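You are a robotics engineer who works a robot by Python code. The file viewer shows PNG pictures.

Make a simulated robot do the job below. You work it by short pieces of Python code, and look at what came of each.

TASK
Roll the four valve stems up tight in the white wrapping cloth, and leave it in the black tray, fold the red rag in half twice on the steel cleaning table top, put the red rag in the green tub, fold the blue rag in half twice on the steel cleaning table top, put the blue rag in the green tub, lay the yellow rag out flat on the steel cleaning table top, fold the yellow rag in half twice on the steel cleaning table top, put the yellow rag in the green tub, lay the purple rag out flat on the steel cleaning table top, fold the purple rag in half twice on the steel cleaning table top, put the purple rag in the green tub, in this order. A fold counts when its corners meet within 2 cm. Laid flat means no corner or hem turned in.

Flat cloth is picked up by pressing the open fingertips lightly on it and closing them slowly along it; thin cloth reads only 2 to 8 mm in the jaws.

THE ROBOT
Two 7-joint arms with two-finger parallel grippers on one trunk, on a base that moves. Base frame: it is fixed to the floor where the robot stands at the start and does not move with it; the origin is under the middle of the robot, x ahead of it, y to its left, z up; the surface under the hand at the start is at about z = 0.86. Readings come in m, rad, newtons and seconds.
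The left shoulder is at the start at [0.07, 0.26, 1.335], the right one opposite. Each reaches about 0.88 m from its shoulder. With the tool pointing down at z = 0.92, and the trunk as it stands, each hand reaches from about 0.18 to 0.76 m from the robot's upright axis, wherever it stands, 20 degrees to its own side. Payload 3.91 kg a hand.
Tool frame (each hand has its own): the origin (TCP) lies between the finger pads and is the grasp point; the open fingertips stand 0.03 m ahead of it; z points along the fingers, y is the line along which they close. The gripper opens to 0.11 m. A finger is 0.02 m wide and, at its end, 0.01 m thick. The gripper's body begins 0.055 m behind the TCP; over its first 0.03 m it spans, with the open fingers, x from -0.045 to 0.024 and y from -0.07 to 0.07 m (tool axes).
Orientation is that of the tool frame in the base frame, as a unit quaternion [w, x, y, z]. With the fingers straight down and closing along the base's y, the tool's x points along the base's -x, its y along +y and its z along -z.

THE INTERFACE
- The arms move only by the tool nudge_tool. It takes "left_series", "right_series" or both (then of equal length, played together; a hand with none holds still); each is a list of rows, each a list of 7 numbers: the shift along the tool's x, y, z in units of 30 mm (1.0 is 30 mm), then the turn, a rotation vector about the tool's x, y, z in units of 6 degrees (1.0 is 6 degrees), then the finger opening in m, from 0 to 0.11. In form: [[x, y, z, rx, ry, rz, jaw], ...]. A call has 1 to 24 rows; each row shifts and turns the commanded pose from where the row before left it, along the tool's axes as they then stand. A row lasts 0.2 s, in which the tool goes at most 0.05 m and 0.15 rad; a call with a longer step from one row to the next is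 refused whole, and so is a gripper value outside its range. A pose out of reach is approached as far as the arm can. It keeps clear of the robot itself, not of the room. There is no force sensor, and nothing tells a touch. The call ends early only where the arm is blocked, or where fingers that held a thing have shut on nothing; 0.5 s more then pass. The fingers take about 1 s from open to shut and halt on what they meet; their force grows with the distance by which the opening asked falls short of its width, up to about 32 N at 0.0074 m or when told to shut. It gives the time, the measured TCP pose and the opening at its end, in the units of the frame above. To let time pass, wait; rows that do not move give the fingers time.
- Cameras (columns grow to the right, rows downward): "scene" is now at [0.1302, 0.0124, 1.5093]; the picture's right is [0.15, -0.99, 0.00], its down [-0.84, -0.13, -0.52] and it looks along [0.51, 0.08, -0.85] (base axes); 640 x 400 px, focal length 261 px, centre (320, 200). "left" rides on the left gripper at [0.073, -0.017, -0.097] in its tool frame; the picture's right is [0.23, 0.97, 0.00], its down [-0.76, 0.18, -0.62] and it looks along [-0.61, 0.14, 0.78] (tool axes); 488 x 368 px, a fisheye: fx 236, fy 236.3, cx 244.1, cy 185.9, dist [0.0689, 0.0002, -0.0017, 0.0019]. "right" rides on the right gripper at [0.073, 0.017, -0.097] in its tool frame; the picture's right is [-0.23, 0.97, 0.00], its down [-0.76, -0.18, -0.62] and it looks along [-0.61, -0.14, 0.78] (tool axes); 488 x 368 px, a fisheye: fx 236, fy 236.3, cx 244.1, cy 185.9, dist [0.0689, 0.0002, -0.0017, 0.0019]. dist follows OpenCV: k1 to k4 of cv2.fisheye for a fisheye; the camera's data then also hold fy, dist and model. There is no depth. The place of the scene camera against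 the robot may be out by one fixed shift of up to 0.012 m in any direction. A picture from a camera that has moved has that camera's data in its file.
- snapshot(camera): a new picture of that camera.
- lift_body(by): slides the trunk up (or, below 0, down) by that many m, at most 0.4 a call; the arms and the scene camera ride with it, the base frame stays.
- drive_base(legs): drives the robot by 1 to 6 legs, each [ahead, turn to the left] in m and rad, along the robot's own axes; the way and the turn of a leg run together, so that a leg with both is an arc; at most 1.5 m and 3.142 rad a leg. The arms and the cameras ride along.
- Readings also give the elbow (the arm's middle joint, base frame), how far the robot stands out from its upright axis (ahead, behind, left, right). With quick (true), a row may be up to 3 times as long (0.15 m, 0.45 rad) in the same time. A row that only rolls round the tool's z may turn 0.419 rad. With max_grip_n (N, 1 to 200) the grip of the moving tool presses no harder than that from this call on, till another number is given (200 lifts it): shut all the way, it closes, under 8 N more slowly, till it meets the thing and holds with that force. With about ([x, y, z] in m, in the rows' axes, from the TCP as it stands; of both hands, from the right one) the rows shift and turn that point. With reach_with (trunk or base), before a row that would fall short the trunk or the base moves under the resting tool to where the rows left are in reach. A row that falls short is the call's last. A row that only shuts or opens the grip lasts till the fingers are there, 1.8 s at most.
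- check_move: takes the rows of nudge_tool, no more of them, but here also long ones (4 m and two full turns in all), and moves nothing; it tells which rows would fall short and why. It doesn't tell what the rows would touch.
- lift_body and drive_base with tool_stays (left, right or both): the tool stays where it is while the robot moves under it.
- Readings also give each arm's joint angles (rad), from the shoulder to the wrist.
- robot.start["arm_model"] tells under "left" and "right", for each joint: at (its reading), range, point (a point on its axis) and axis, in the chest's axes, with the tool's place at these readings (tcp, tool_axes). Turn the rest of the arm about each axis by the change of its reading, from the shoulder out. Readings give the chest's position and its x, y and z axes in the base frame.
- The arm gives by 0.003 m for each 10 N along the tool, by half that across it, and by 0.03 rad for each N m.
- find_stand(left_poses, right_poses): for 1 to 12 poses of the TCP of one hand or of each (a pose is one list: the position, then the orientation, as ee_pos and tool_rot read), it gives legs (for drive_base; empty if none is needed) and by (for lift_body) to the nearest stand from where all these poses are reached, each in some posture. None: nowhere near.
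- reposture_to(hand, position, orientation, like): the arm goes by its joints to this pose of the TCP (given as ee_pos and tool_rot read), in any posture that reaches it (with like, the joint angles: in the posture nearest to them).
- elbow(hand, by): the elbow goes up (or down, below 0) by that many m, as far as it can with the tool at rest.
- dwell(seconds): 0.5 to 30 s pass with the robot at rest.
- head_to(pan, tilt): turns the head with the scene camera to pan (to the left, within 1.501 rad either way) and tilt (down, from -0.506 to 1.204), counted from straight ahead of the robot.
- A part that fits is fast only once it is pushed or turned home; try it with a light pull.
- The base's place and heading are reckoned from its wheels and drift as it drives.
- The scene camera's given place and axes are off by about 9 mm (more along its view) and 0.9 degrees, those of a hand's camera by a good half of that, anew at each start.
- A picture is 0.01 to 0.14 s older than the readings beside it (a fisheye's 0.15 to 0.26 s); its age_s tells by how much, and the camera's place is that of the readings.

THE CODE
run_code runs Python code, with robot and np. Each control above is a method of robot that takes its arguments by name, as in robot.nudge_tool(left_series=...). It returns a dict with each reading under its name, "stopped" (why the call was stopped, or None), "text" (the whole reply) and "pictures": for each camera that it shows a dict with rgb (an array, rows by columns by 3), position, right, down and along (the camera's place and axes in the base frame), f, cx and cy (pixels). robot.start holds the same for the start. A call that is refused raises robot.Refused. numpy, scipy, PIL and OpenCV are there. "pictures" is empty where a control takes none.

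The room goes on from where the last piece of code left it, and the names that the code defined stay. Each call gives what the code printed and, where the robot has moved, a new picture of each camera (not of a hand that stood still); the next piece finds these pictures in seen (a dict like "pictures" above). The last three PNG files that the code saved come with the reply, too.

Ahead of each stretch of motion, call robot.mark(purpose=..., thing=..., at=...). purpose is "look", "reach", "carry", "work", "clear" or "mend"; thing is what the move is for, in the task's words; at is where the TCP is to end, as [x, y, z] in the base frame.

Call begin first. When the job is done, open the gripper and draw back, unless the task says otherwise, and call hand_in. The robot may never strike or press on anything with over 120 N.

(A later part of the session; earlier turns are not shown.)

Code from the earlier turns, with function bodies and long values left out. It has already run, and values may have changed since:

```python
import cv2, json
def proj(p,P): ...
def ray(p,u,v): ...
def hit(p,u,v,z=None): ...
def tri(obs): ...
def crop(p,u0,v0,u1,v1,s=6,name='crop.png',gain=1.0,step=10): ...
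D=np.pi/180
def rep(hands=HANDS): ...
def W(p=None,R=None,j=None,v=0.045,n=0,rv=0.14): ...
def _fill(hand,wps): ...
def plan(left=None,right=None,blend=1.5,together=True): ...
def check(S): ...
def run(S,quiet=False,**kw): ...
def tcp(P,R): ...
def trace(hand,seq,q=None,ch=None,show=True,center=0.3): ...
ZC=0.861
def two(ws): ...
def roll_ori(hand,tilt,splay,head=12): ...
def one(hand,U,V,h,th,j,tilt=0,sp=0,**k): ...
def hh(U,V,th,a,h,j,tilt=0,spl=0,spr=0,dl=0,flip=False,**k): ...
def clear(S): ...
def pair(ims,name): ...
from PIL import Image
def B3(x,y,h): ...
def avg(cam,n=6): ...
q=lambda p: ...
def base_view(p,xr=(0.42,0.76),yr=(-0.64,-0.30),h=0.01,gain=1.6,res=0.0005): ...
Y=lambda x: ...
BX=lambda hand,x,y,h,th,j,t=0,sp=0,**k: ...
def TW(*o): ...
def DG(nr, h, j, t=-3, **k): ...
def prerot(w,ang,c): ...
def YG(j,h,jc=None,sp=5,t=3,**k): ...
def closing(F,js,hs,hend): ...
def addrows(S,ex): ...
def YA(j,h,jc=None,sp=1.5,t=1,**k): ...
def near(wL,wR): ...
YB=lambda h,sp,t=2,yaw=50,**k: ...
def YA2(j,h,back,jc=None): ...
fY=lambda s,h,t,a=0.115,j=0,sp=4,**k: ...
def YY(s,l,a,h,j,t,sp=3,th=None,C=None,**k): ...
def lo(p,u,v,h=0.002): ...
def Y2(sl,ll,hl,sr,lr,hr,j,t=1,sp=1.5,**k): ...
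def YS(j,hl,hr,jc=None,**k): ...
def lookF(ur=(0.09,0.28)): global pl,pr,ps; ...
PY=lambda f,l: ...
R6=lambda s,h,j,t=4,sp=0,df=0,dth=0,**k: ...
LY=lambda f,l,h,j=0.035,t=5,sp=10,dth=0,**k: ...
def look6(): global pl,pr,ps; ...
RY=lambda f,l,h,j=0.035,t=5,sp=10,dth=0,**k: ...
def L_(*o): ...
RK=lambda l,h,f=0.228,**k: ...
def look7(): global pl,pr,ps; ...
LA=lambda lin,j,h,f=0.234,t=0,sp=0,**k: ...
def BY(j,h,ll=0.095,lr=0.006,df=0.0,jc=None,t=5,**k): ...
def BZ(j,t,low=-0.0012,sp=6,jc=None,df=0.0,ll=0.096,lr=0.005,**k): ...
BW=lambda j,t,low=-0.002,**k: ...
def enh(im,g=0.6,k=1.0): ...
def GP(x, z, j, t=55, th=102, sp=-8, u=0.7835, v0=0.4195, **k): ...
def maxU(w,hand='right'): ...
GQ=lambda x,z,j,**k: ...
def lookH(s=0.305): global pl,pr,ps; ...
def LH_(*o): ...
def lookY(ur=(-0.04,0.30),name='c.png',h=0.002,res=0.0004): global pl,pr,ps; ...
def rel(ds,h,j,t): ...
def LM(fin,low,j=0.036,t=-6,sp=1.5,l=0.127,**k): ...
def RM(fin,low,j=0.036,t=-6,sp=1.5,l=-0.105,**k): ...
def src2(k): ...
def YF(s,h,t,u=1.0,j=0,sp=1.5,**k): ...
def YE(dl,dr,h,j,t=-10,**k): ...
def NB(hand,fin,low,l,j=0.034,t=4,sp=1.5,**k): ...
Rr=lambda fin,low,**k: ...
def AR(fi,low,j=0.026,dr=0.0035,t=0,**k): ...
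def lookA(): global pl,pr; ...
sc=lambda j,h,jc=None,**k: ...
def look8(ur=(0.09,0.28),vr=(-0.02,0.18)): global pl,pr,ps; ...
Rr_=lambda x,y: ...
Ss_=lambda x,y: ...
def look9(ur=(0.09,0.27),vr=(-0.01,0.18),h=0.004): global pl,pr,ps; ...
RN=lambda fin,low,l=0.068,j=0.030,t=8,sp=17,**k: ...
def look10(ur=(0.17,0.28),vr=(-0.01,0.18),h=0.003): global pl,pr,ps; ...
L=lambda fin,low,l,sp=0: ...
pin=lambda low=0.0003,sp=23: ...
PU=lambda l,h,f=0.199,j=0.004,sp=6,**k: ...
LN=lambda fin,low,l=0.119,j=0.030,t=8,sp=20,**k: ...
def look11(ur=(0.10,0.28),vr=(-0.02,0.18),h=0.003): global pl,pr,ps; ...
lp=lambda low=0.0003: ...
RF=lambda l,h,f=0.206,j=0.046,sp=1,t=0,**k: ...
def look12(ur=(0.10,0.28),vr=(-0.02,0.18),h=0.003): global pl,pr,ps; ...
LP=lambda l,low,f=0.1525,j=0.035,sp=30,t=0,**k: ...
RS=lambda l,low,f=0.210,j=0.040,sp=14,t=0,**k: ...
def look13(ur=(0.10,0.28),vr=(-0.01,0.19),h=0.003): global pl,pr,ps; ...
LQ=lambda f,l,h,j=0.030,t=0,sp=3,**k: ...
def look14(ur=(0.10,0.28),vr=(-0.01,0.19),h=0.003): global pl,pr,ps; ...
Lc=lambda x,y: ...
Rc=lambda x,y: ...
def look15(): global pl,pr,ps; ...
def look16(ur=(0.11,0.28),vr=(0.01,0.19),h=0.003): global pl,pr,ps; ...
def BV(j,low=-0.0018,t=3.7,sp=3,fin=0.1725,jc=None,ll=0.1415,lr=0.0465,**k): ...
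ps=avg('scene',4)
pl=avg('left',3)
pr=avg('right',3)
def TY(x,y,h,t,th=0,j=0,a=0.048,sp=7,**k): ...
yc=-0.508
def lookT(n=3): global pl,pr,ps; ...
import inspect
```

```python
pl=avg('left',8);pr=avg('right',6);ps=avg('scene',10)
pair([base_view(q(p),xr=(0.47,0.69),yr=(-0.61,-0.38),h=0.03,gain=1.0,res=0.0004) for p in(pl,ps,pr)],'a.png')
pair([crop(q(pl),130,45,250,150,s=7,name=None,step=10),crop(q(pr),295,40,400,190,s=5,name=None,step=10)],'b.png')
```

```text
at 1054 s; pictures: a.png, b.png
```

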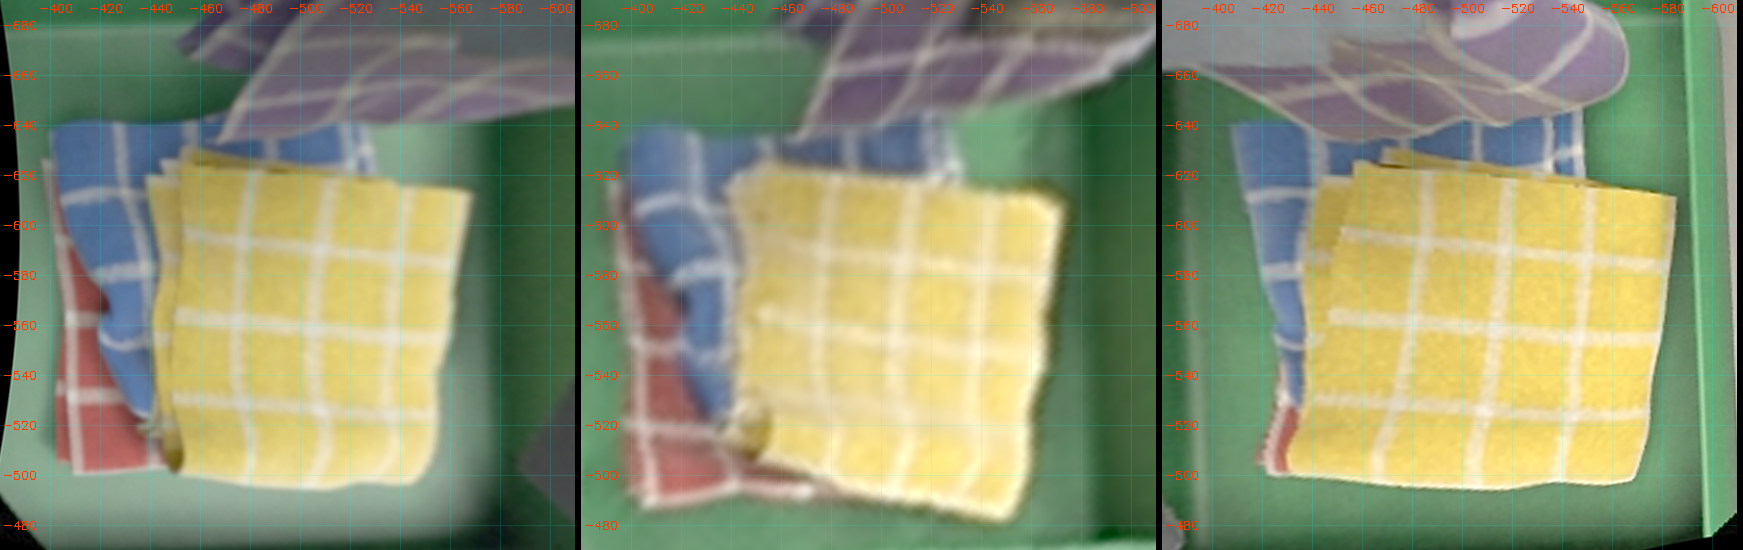

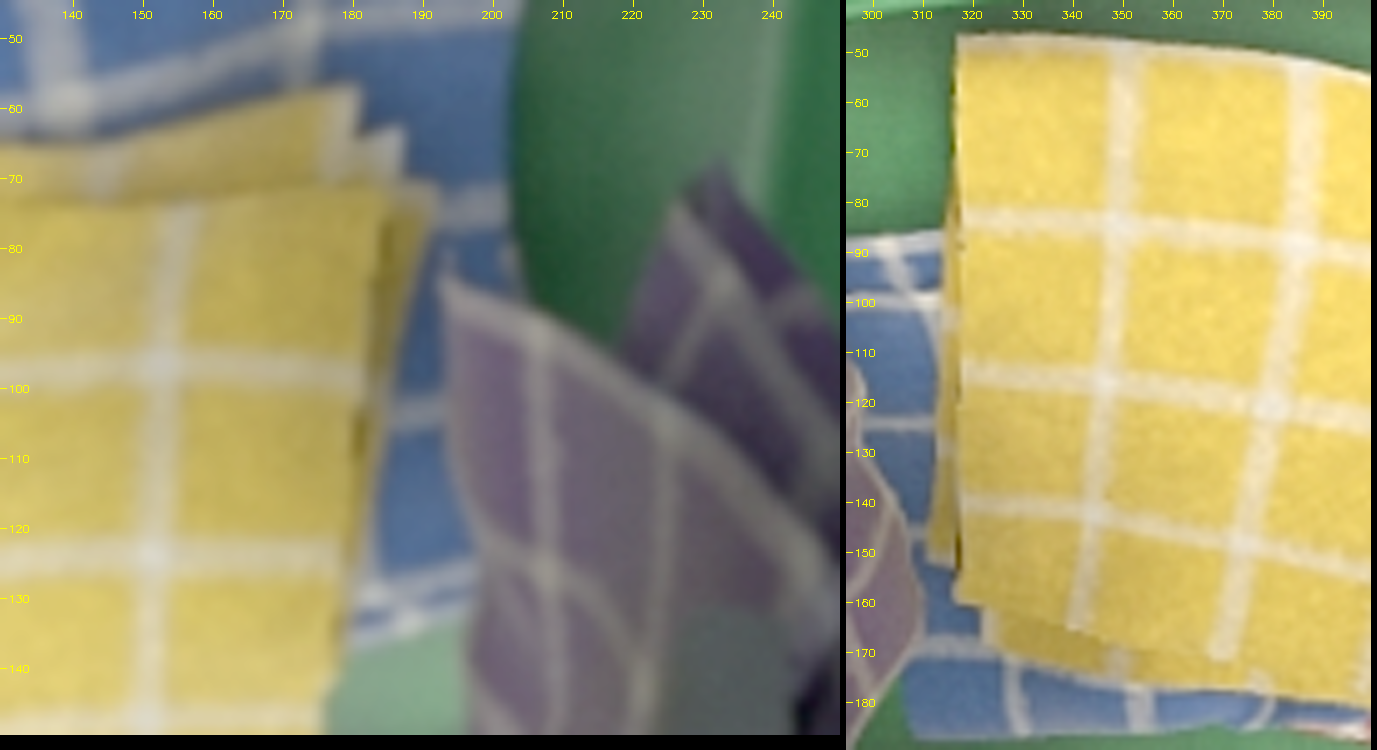

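```python
print('corner',TW((pl,185,71),(pr,317,159)))
print('x1',TW((pl,153,97),(pr,343.5,142)));print('x2',TW((pl,151,124),(pr,346.5,116.5)))
def gridpt(x,y):
    a=proj(pl,B3(x,y,0.03));return a
# heights by photo-consistency between both hand cameras
def hts(pa,pb,xs,ys,r=0.016):
    out=[]
    for x in xs:
        row=[]
        for y in ys:
            g=np.stack(np.meshgrid(np.linspace(-r,r,25),np.linspace(-r,r,25),indexing='ij'),-1)
            best=[]
            for h in np.arange(0.005,0.06,0.001):
                P=np.concatenate([g+[x,y],np.full((25,25,1),ZC+h)],-1);v=[]
                for p in(pa,pb):
                    uv=proj(p,P).astype(np.float32);im=cv2.remap(p['rgb'].astype(np.float32),uv[...,0],uv[...,1],cv2.INTER_LINEAR)
                    s=im[...,2]/(im.sum(-1)+1);v.append((s-s.mean())/(s.std()+1e-6))
                best.append(((v[0]*v[1]).mean(),h))
            c,h=max(best);row.append('%2.0f(%.1f)'%(h*1000,c))
        print(x,row)
hts(pl,pr,[0.60,0.58,0.56,0.54,0.52],[-0.475,-0.50,-0.52,-0.54])
```

```text
corner (array([ 625.9, -454.2,   25.3]), [0.0001, 0.0001])
x1 (array([ 594.4, -480.3,   23.6]), [0.0002, 0.0002])
x2 (array([ 590.5, -512.3,   23.4]), [0.0003, 0.0003])
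0.6 ['24(0.9)', '24(1.0)', '24(0.9)', '22(0.9)']
0.58 ['25(0.9)', '23(1.0)', '23(1.0)', '21(1.0)']
0.56 ['26(0.9)', '23(1.0)', '23(1.0)', '21(1.0)']
0.54 ['28(0.9)', '25(0.9)', '25(0.9)', '22(1.0)']
0.52 ['58(0.8)', '32(0.8)', '31(0.6)', '23(0.7)']
at 1054 s; pictures: none, as the robot has not moved
```

```python
ws=[TY(0.625,-0.495,0.132,26,th=-3,v=0.010),TY(0.617,-0.495,0.123,26,th=-3,v=0.007),TY(0.593,-0.506,0.109,26,th=-3,v=0.008)]
S=plan(**two(ws));print(len(S['left']),clear(S).min(),check(S)[:80]);assert 'every' in check(S) and clear(S).min()>0.012
robot.mark(purpose='carry',thing='purple rag',at=[float(x) for x in TY(0.535,-0.507,0.05,14,th=-3)[0]['p']])
run(S)
lookT(4)
```

```text
9 0.027 every row is in reach
left p=[ 0.5828 -0.4541  0.9969] err_mm=[ 0.1 -0.4  0.1] rot_err=0.004 gap=0.0048 q=[ 1.61 -0.1  -2.05  1.27 -1.27 -0.26  2.15]
right p=[ 0.5774 -0.557   0.9964] err_mm=[ 0.1 -0.1 -0.4] rot_err=0.003 gap=0.0065 q=[ 1.55  0.09 -2.01  1.01 -0.7   0.22  0.27]
t=1056.0 stopped=None chest=[0.127, -0.0392, 1.3361]
at 1056 s; pictures: scene, right, left, b.png, a.png
```

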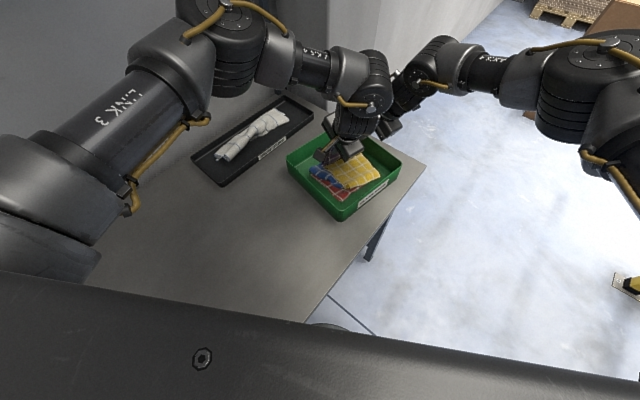

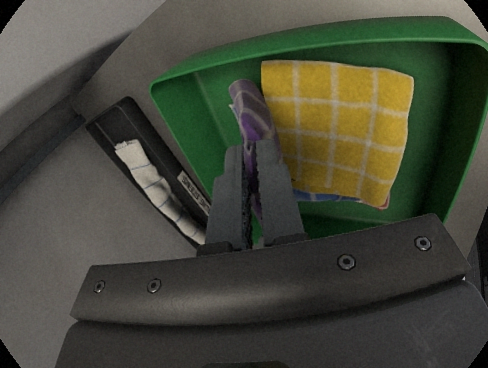

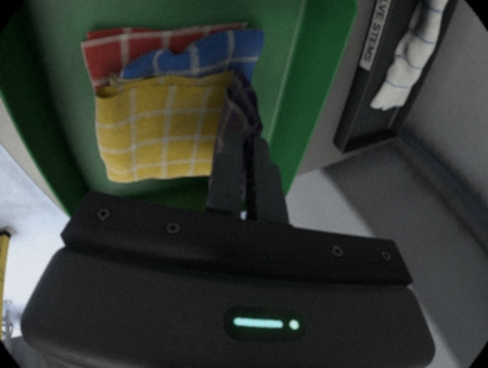

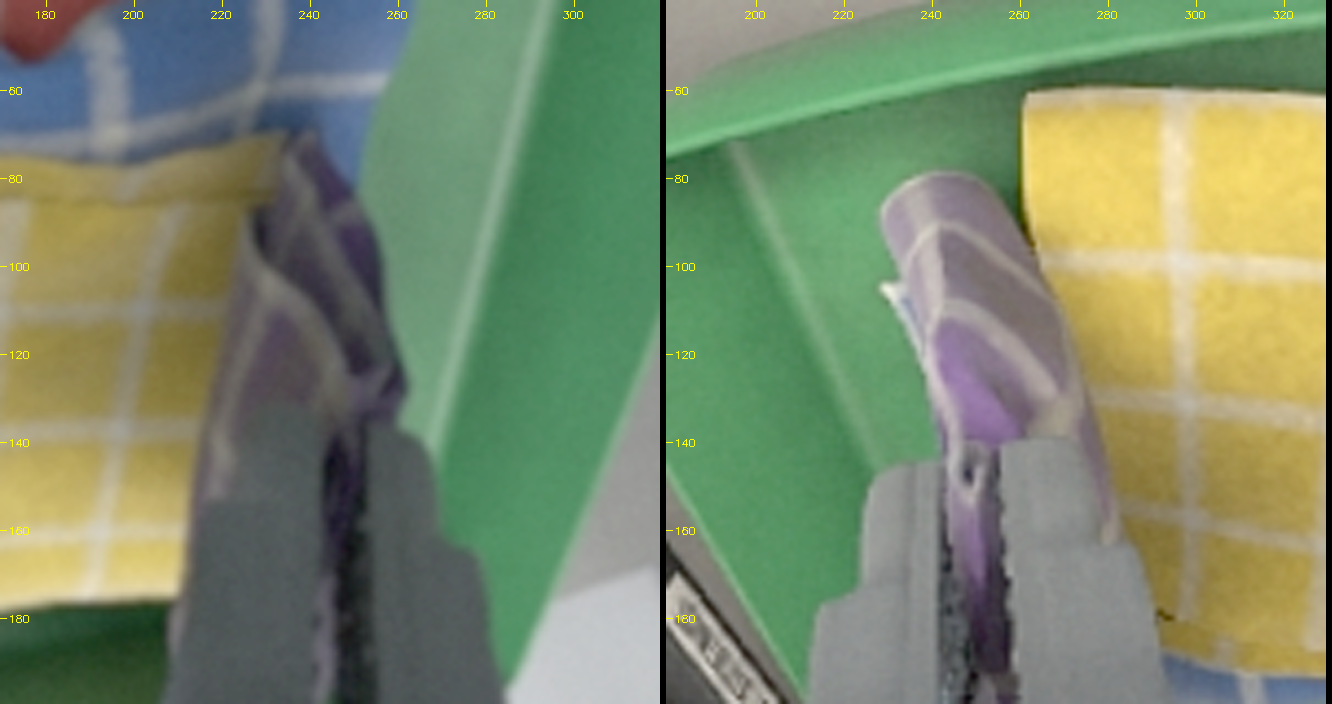

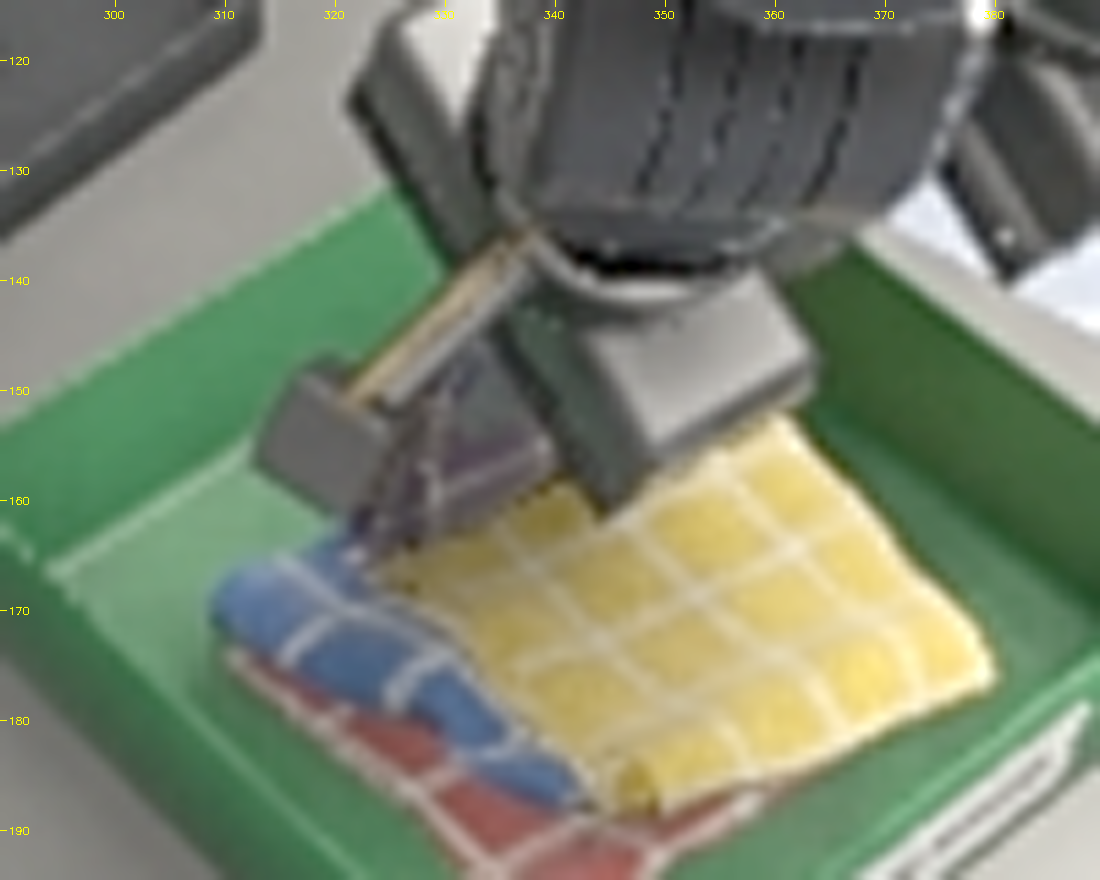

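```python
pl=avg('left',12)
crop(q(pl),210,60,270,135,s=12,name='a.png',step=5,gain=1.15)
for nm,(u,v) in dict(low=(226,85),up=(240,68),up2=(237,73)).items():
    print(nm,[np.round((hit(pl,u,v,ZC+h)-[0,0,ZC])*1000,1).tolist() for h in(0.024,0.03,0.036)])
for u,v in((232,83),(243,79),(253,81),(261,95)): print((u,v),[np.round((hit(pr,u,v,ZC+h)-[0,0,ZC])*1000,1).tolist() for h in(0.02,0.027,0.034)])
```

```text
low [[613.7, -454.4, 24.0], [611.1, -451.6, 30.0], [608.5, -448.8, 36.0]]
up [[624.7, -437.7, 24.0], [621.8, -435.4, 30.0], [618.9, -433.1, 36.0]]
up2 [[622.7, -442.6, 24.0], [619.8, -440.2, 30.0], [616.9, -437.7, 36.0]]
(232, 83) [[646.4, -565.5, 20.0], [641.8, -568.3, 27.0], [637.2, -571.1, 34.0]]
(243, 79) [[633.7, -568.1, 20.0], [629.6, -570.8, 27.0], [625.5, -573.5, 34.0]]
(253, 81) [[624.4, -565.1, 20.0], [620.6, -567.9, 27.0], [616.9, -570.7, 34.0]]
(261, 95) [[620.4, -550.6, 20.0], [616.8, -553.9, 27.0], [613.1, -557.3, 34.0]]
at 1056 s; pictures: a.png
```

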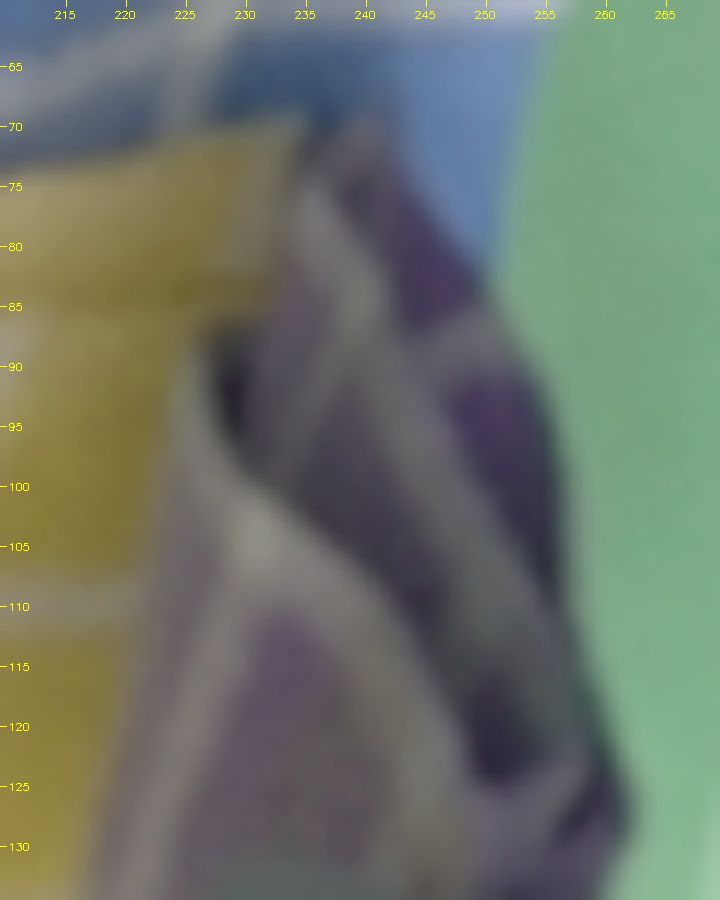

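```python
ws=[TY(0.570,-0.507,0.099,24,th=-3,v=0.010),TY(0.549,-0.507,0.079,20,th=-3,v=0.011),TY(0.536,-0.507,0.054,14,th=-3,v=0.009)]
S=plan(**two(ws));print(len(S['left']),clear(S).min(),check(S)[:80]);assert 'every' in check(S) and clear(S).min()>0.012
run(S)
pl=avg('left',8);pr=avg('right',5);ps=avg('scene',5)
pair([crop(q(pl),190,60,370,200,s=4.4,name=None,step=20,gain=1.1),crop(q(pr),120,60,300,200,s=4.4,name=None,step=20)],'b.png')
pair([base_view(q(p),xr=(0.47,0.69),yr=(-0.61,-0.38),h=0.03,gain=1.1,res=0.0004) for p in(pl,ps,pr)],'a.png')
```

```text
10 0.027 every row is in reach
left p=[ 0.5321 -0.4552  0.9439] err_mm=[ 0.6 -0.2  0. ] rot_err=0.004 gap=0.0048 q=[ 1.52 -0.1  -2.02  1.23 -1.16 -0.18  2.12]
right p=[ 0.5264 -0.558   0.9437] err_mm=[ 0.3  0.2 -0.2] rot_err=0.006 gap=0.0065 q=[ 1.51  0.06 -2.09  0.95 -0.82  0.3   0.25]
t=1058.6 stopped=None chest=[0.1271, -0.039, 1.3339]
at 1059 s; pictures: scene, right, left, b.png, a.png
```

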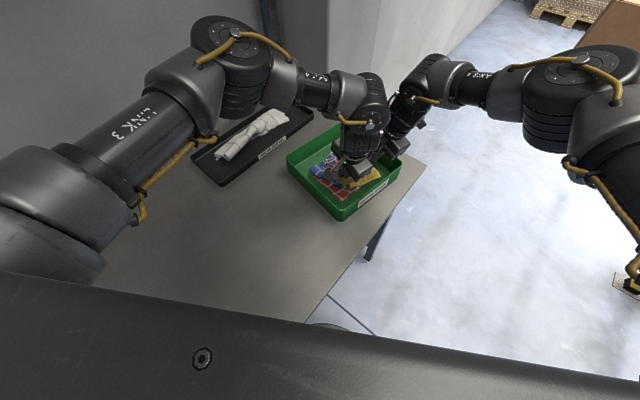

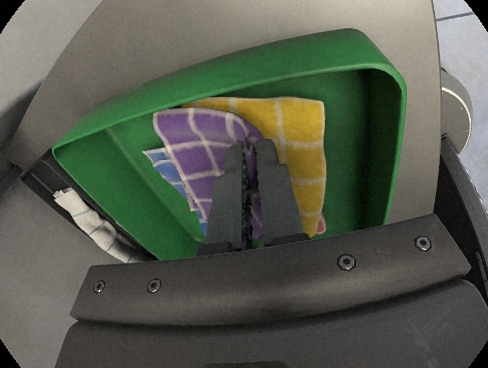

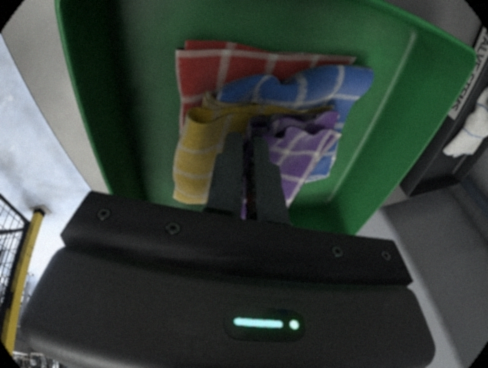

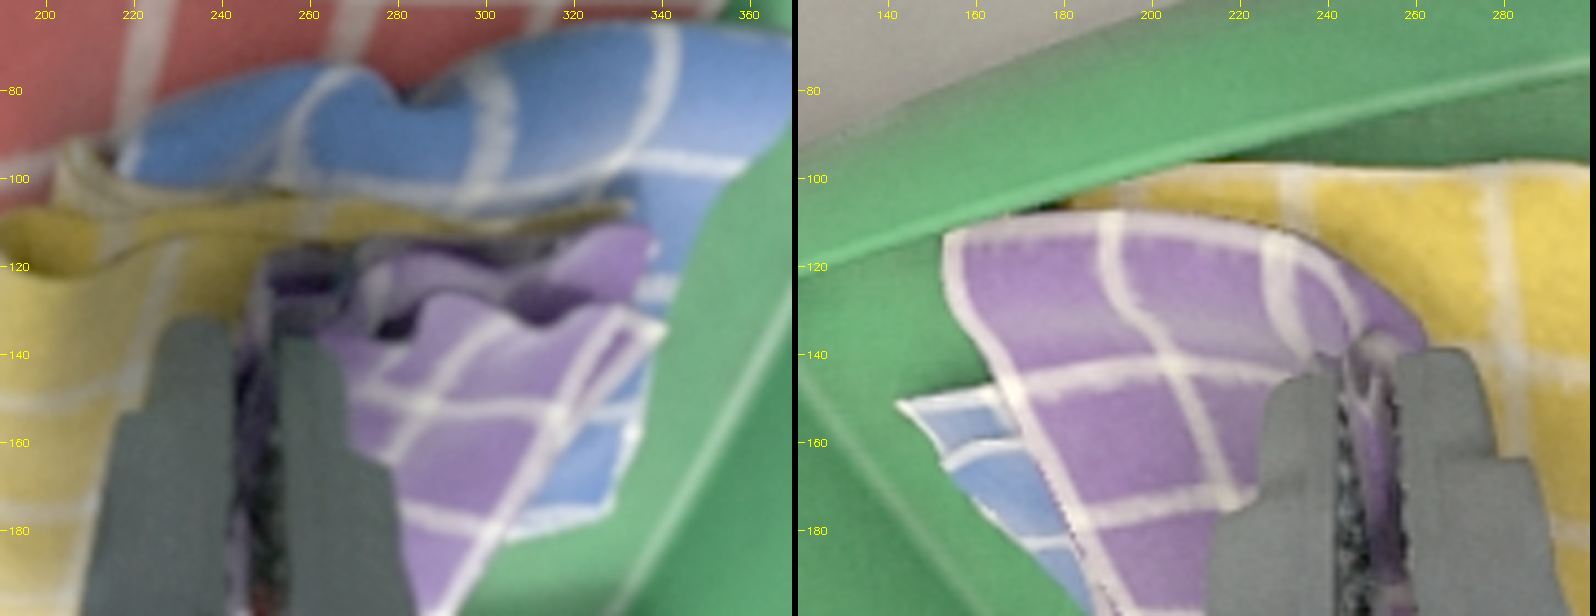

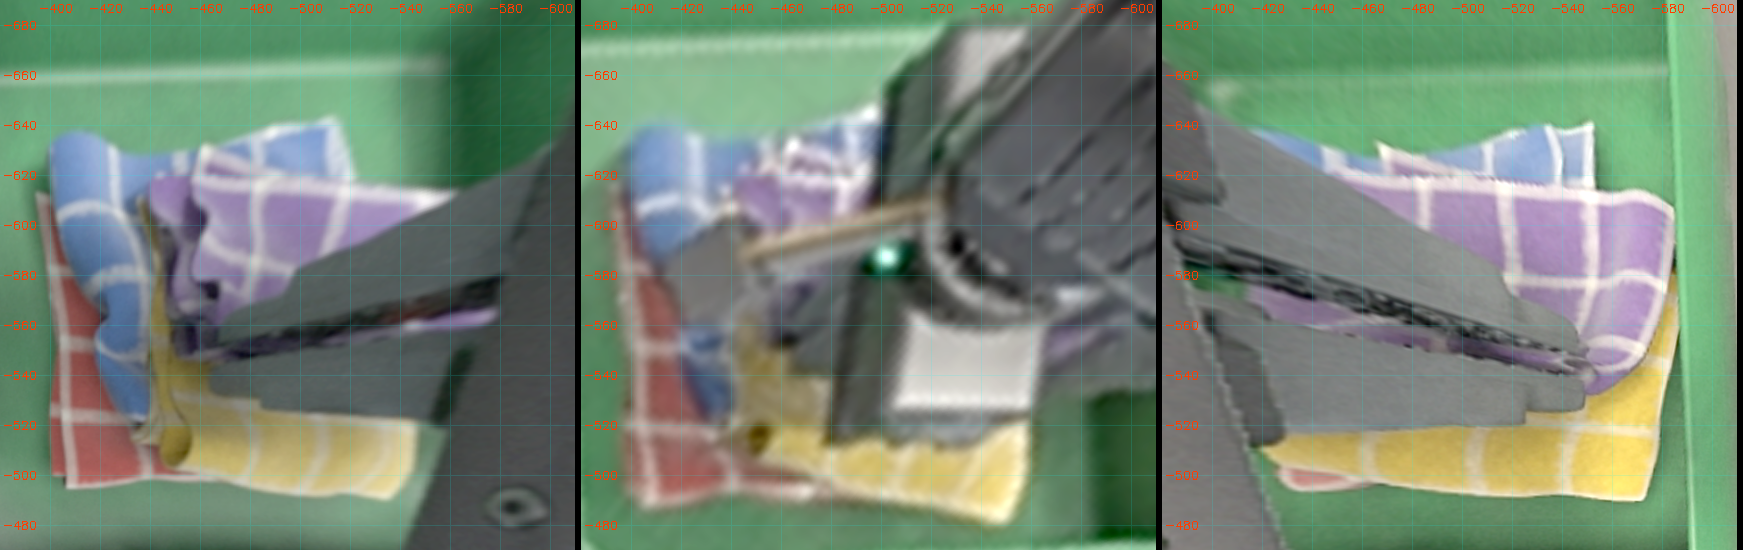

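```python
pl=avg('left',20);ps=avg('scene',16);pr=avg('right',8)
pair([crop(q(pl),245,95,355,165,s=10,name=None,step=10,gain=1.25),crop(q(ps),310,148,345,178,s=20,name=None,step=5,gain=1.15)],'a.png')
crop(q(pr),175,185,215,230,s=16,name='b.png',step=5)
```

```text
at 1059 s; pictures: a.png, b.png
```

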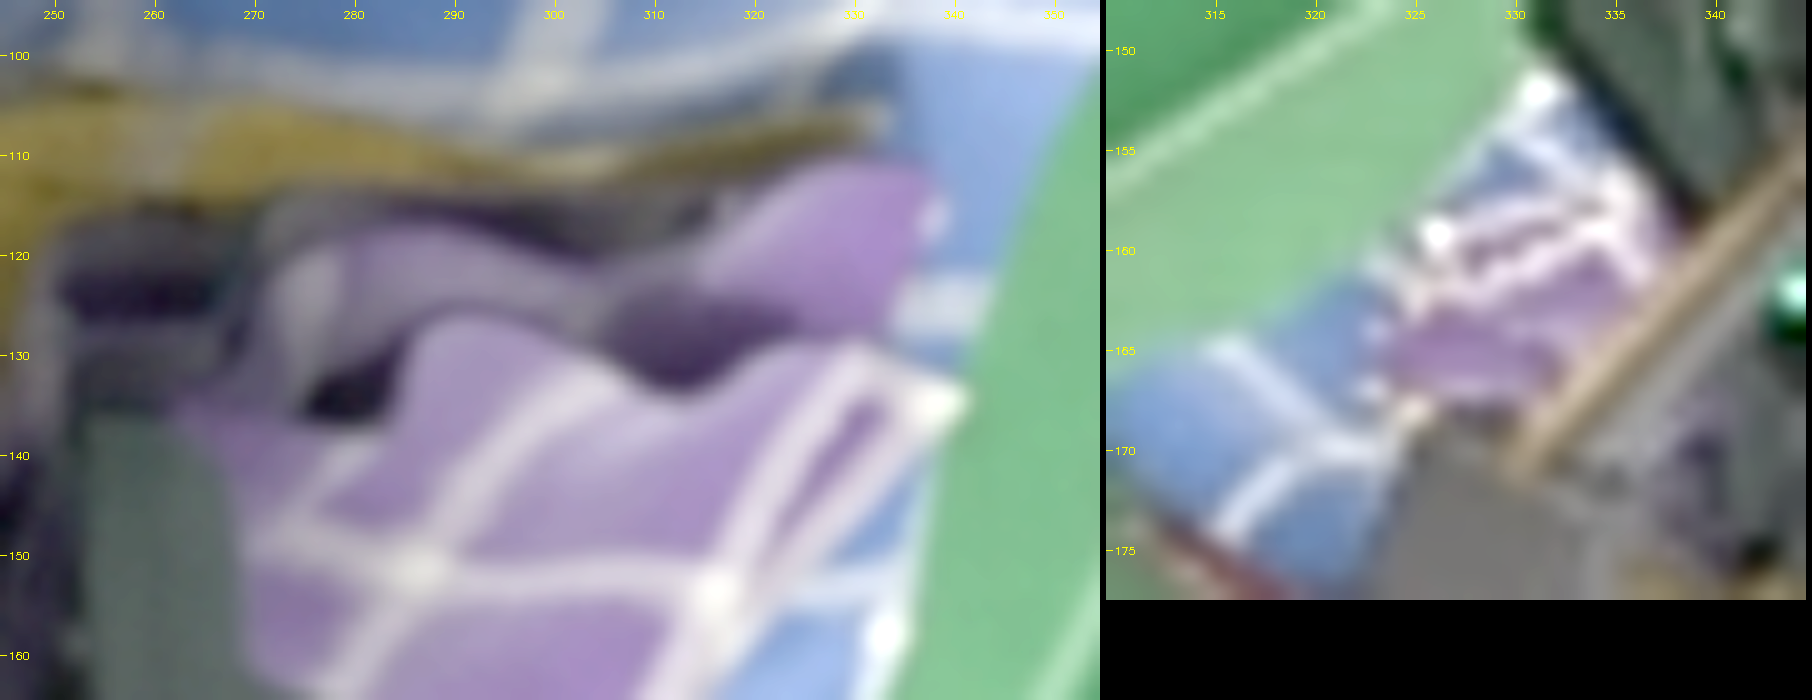

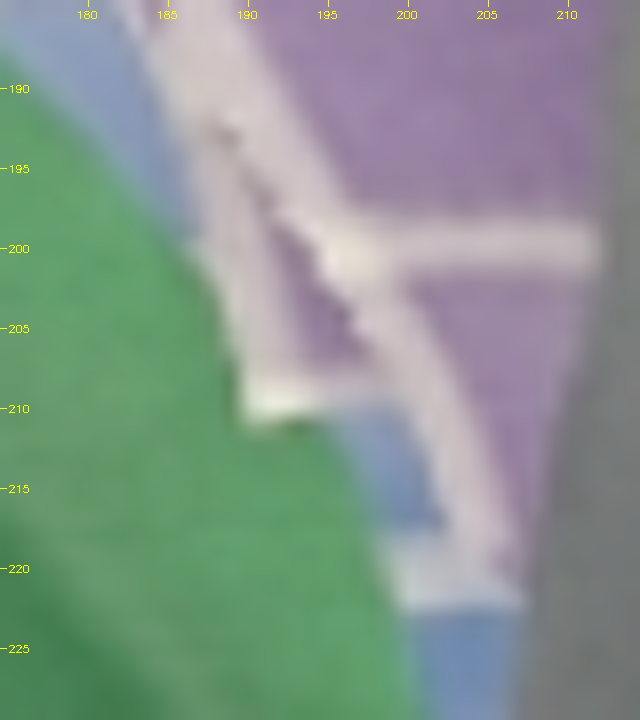

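```python
A=TW((pl,330,128.5),(ps,324.5,162.5));print('top',A,TW((pl,330,128.5),(pr,203,220)))
B=TW((pl,341.5,134),(pr,190,211));print('protruding',B,TW((pl,341.5,134),(ps,325.5,158.7)))
C_=TW((pl,337.5,111),(ps,322.3,166.7));print('second',C_)
D_=TW((pl,339,115),(ps,322.6,163.7));print('third',D_)
print('right corner',[np.round((hit(pr,153,112,ZC+h)-[0,0,ZC])*1000,1) for h in (0.025,0.03,0.035)])
for nm,(u,v) in dict(top=(330,128.5),prot=(341.5,134),sec=(337.5,111),third=(339,115)).items(): print(nm,[np.round((hit(pl,u,v,ZC+h)-[0,0,ZC])*1000,1).tolist() for h in(0.024,0.03,0.036)])
```

```text
top (array([ 638.7, -467.9,    6.5]), [0.0031, 0.0031]) (array([ 618.5, -455.5,   32.7]), [0.0023, 0.0023])
protruding (array([ 635.7, -462.7,   27.3]), [0.0005, 0.0005]) (array([ 640.4, -467.7,   21.5]), [0.0013, 0.0013])
second (array([ 614.2, -436.4,   33.2]), [0.0009, 0.0009])
third (array([ 634.9, -452.3,   13.8]), [0.001, 0.001])
right corner [array([ 610.9, -582.9,   25. ]), array([ 606.3, -585. ,   30. ]), array([ 601.8, -587.2,   35. ])]
top [[622.9, -459.9, 24.0], [617.8, -456.1, 30.0], [612.7, -452.3, 36.0]]
prot [[638.2, -464.7, 24.0], [632.4, -460.7, 30.0], [626.7, -456.7, 36.0]]
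sec [[622.4, -442.1, 24.0], [617.3, -439.1, 30.0], [612.2, -436.0, 36.0]]
third [[625.7, -445.7, 24.0], [620.5, -442.5, 30.0], [615.2, -439.2, 36.0]]
at 1059 s; pictures: none, as the robot has not moved
```

```python
S={'left':[],'right':[]}
y_=-0.506
addrows(S,[TY(0.535,y_,0.049,13,th=-3),TY(0.534,y_,0.045,12,th=-3),TY(0.539,y_,0.046,12,th=-3,j=0.015),TY(0.544,y_,0.047,12,th=-3,j=0.025),TY(0.549,y_,0.048,12,th=-3,j=0.035),TY(0.554,y_,0.049,12,th=-3,j=0.045),TY(0.556,y_,0.0495,12,th=-3,j=0.050)])
print(clear(S).min(),check(S)[:60]);assert clear(S).min()>0.011
robot.mark(purpose='clear',thing='purple rag',at=[float(x) for x in S['left'][-1][0]])
run(S)
pl=avg('left',10);pr=avg('right',5);ps=avg('scene',5)
pair([crop(q(pl),170,70,350,200,s=5,name=None,step=20,gain=1.2),crop(q(pr),140,70,320,200,s=4.4,name=None,step=20)],'b.png')
pair([base_view(q(p),xr=(0.47,0.69),yr=(-0.61,-0.38),h=0.03,gain=1.1,res=0.0004) for p in(pl,ps,pr)],'a.png')
```

```text
0.027 every row is in reach
left p=[ 0.5531 -0.4543  0.9396] err_mm=[ 0.6 -0.2 -0. ] rot_err=0.005 gap=0.0503 q=[ 1.5  -0.06 -2.02  1.19 -1.12 -0.14  2.04]
right p=[ 0.5476 -0.5565  0.9393] err_mm=[ 0.5  0.8 -0.3] rot_err=0.006 gap=0.0507 q=[ 1.48 -0.07 -2.15  0.72 -0.85  0.44  0.21]
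t=1060.5 stopped=None chest=[0.1266, -0.0393, 1.3339]
at 1061 s; pictures: scene, right, left, b.png, a.png
```

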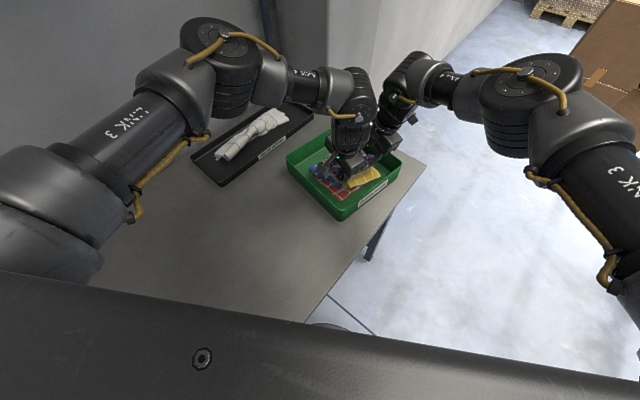

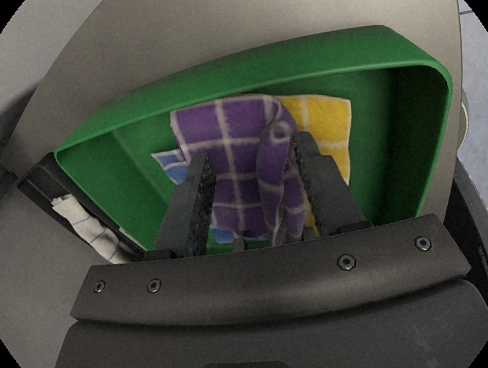

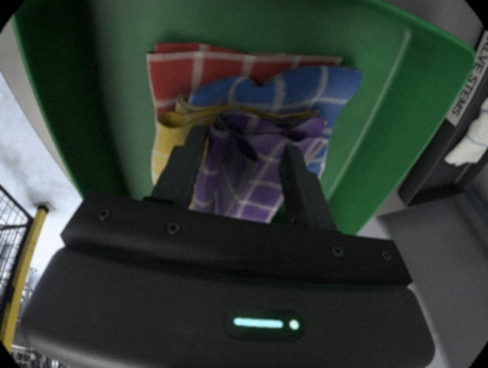

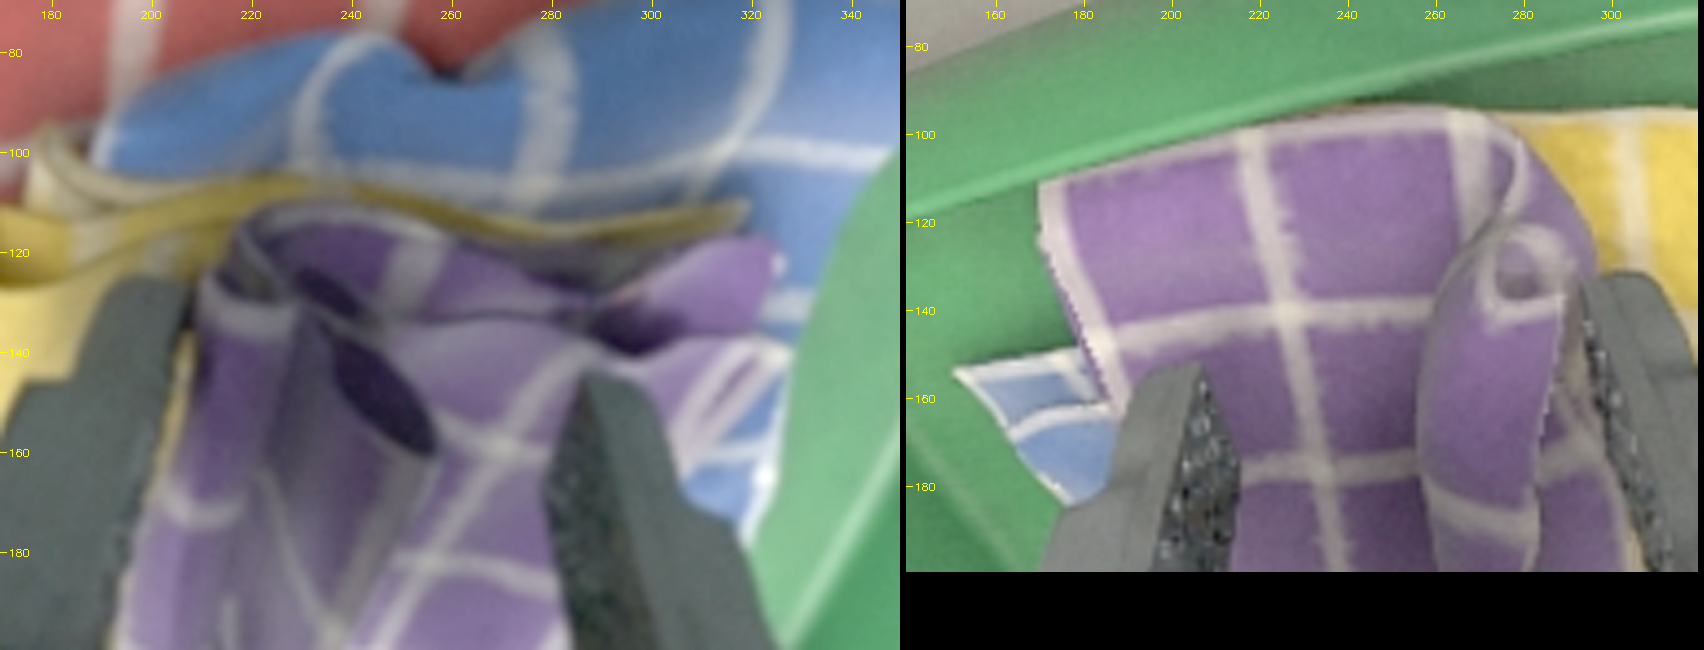

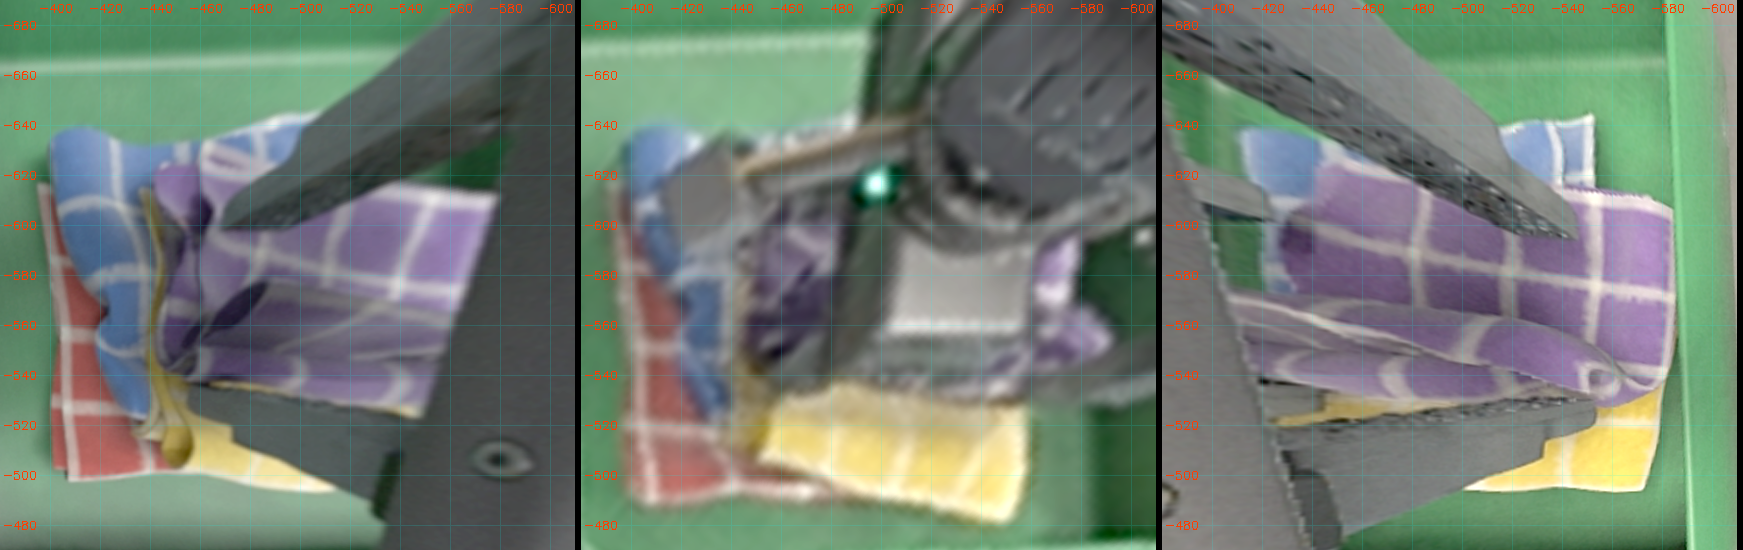

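```python
pl=avg('left',14);pr=avg('right',10)
pair([crop(q(pl),185,100,300,230,s=7.5,name=None,step=10,gain=1.5),crop(q(pr),215,90,325,260,s=5.8,name=None,step=10,gain=1.3)],'a.png')
```

```text
at 1061 s; pictures: a.png
```

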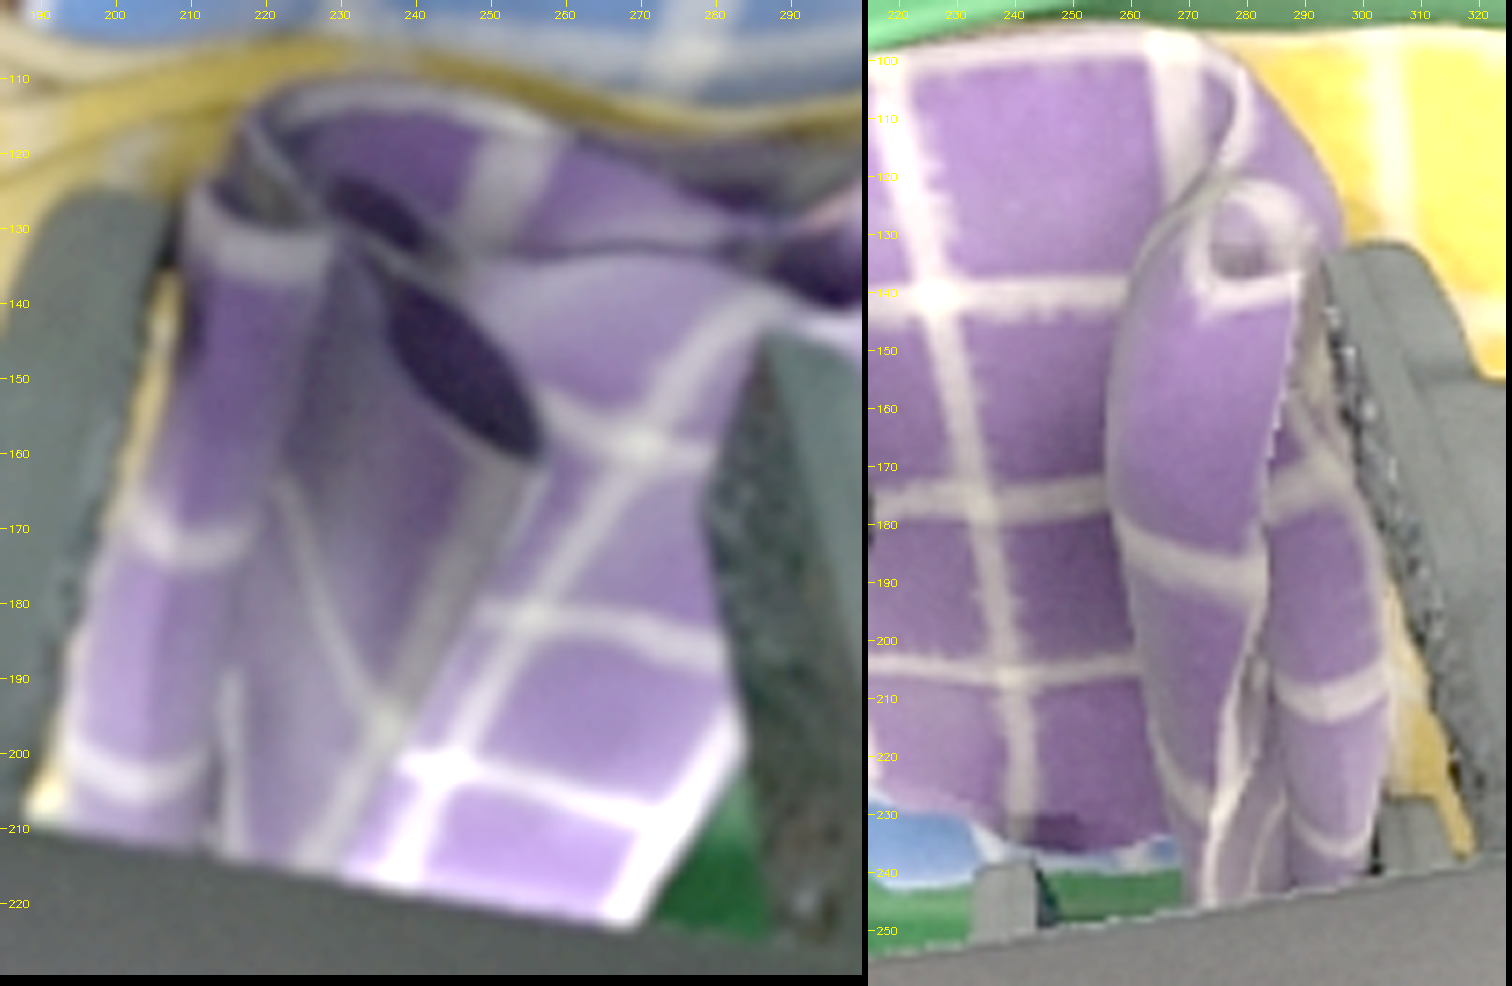

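```python
def ony(p,u,v,y):
    d=ray(p,u,v);X=p['position']+d*(y-p['position'][1])/d[1];return np.round((X-[0,0,ZC])*1000,1)
print('camL',np.round(pl['position']-[0,0,ZC],3),'camR',np.round(pr['position']-[0,0,ZC],3))
for nm,(u,v) in dict(uploop_tip=(256,161),uploop_mid=(240,140),base=(217,120),lowloop=(222,131),top_hem=(265,134),top_hem2=(287,141)).items():
    print(nm,[ony(pl,u,v,y).tolist() for y in(-0.44,-0.45,-0.46)])
# stripe matches
print('lower loop stripe1',TW((pl,210,173),(pr,293,236)))
print('lower loop stripe2',TW((pl,202,204),(pr,294,211)))
print('top crossing',TW((pl,270,159),(pr,241,229)),TW((pl,256,182),(pr,239,206)),TW((pl,245,202),(pr,234,177)))
print('upper loop stripe',TW((pl,236,197),(pr,274,231)),TW((pl,236,197),(pr,272,222)))
for nm,(u,v) in dict(ring=(279,130),ringtop=(280,140),base=(296,125),stripe=(259,181),stripe2=(283,190)).items():
    print(nm,[ony(pr,u,v,y).tolist() for y in((-0.575,-0.565,-0.555) if 'str' not in nm else (-0.545,-0.535))])
```

```text
camL [ 0.523 -0.366  0.168] camR [ 0.514 -0.639  0.156]
uploop_tip [[556.0, -440.0, 83.5], [560.5, -450.0, 72.1], [565.1, -460.0, 60.6]]
uploop_mid [[550.6, -440.0, 66.5], [554.4, -450.0, 52.8], [558.3, -460.0, 39.0]]
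base [[539.8, -440.0, 47.1], [542.2, -450.0, 30.7], [544.5, -460.0, 14.3]]
lowloop [[541.7, -440.0, 58.6], [544.3, -450.0, 43.7], [546.8, -460.0, 28.9]]
top_hem [[566.5, -440.0, 59.7], [572.5, -450.0, 45.0], [578.4, -460.0, 30.3]]
top_hem2 [[578.5, -440.0, 65.4], [586.1, -450.0, 51.5], [593.7, -460.0, 37.6]]
lower loop stripe1 (array([ 538.4, -474.1,   57.2]), [0.0009, 0.0009])
lower loop stripe2 (array([ 534.1, -506.9,   56.7]), [0.0005, 0.0005])
top crossing (array([ 583.7, -471.1,   47. ]), [0.0029, 0.0029]) (array([ 578.8, -498.6,   43. ]), [0.0019, 0.0019]) (array([ 574.9, -527.9,   39.6]), [0.0013, 0.0013])
upper loop stripe (array([ 553.8, -490.3,   63.3]), [0.0026, 0.0026]) (array([ 555.1, -495.7,   58.8]), [0.0028, 0.0028])
ring [[533.0, -575.0, 58.0], [535.9, -565.0, 42.9], [538.8, -555.0, 27.7]]
ringtop [[532.0, -575.0, 66.5], [534.7, -565.0, 52.7], [537.5, -555.0, 38.8]]
base [[524.6, -575.0, 55.3], [526.2, -565.0, 39.7], [527.8, -555.0, 24.2]]
stripe [[550.0, -545.0, 62.7], [553.7, -535.0, 52.9]]
stripe2 [[535.3, -545.0, 70.8], [537.6, -535.0, 61.8]]
at 1061 s; pictures: none, as the robot has not moved
```

```python
def FT(hand,xf,y,hf,t,j,th=-3,sp=7,**k):
    return BX(hand,xf-j/2*np.cos(t*D),y,hf-j/2*np.sin(t*D),th,j,t=t,sp=sp,**k)
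Lw=[(0.578,0.052,6,0.050),(0.570,0.048,1,0.047),(0.561,0.048,-2,0.044),(0.552,0.050,-3,0.044),(0.543,0.052,-3,0.044),(0.534,0.052,-3,0.041),(0.526,0.051,-2,0.038)]
Rw=[(0.571,0.051,11,0.050),(0.563,0.047,9,0.047),(0.554,0.046,7,0.044),(0.545,0.047,5,0.044),(0.536,0.048,4,0.044),(0.527,0.047,3,0.041),(0.519,0.045,3,0.038)]
S={'left':[],'right':[]}
addrows(S,[(FT('left',a[0],-0.458,a[1],a[2],a[3]),FT('right',b[0],-0.553,b[1],b[2],b[3])) for a,b in zip(Lw,Rw)])
print(clear(S).min(),check(S)[:160])
for h in S:
    t_=trace(h,S[h],show=False);print(h,t_[:,:7].min(0).round(2),t_[:,:7].max(0).round(2),t_[:,7:].max(0).round(3))
assert clear(S).min()>0.011 and 'every' in check(S)
robot.mark(purpose='work',thing='purple rag',at=[float(x) for x in S['left'][-1][0]])
run(S)
pl=avg('left',10);pr=avg('right',5);ps=avg('scene',5)
pair([crop(q(pl),190,80,400,215,s=4.4,name=None,step=20,gain=1.3),crop(q(pr),100,80,310,230,s=4.0,name=None,step=20,gain=1.1)],'b.png')
pair([base_view(q(p),xr=(0.47,0.69),yr=(-0.61,-0.38),h=0.035,gain=1.1,res=0.0004) for p in(pl,ps,pr)],'a.png')
```

```text
0.027 every row is in reach
left [ 1.44 -0.01 -1.88  1.11 -1.16 -0.12  1.89] [ 1.45  0.02 -1.84  1.18 -1.13  0.01  1.98] [0.134 0.   ]
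right [ 1.46 -0.1  -2.2   0.67 -1.02  0.4   0.15] [ 1.49 -0.04 -2.08  0.79 -0.93  0.51  0.19] [0.078 0.   ]
left p=[ 0.509  -0.4542  0.9419] err_mm=[ 0.8  0.2 -0.5] rot_err=0.006 gap=0.0384 q=[ 1.47 -0.01 -1.9   1.2  -1.09  0.    2.01]
right p=[ 0.4993 -0.5563  0.9349] err_mm=[1.  0.3 0.2] rot_err=0.004 gap=0.0381 q=[ 1.51 -0.04 -2.18  0.81 -0.98  0.46  0.22]
t=1062.6 stopped=None chest=[0.1274, -0.039, 1.3339]
at 1063 s; pictures: scene, right, left, b.png, a.png
```

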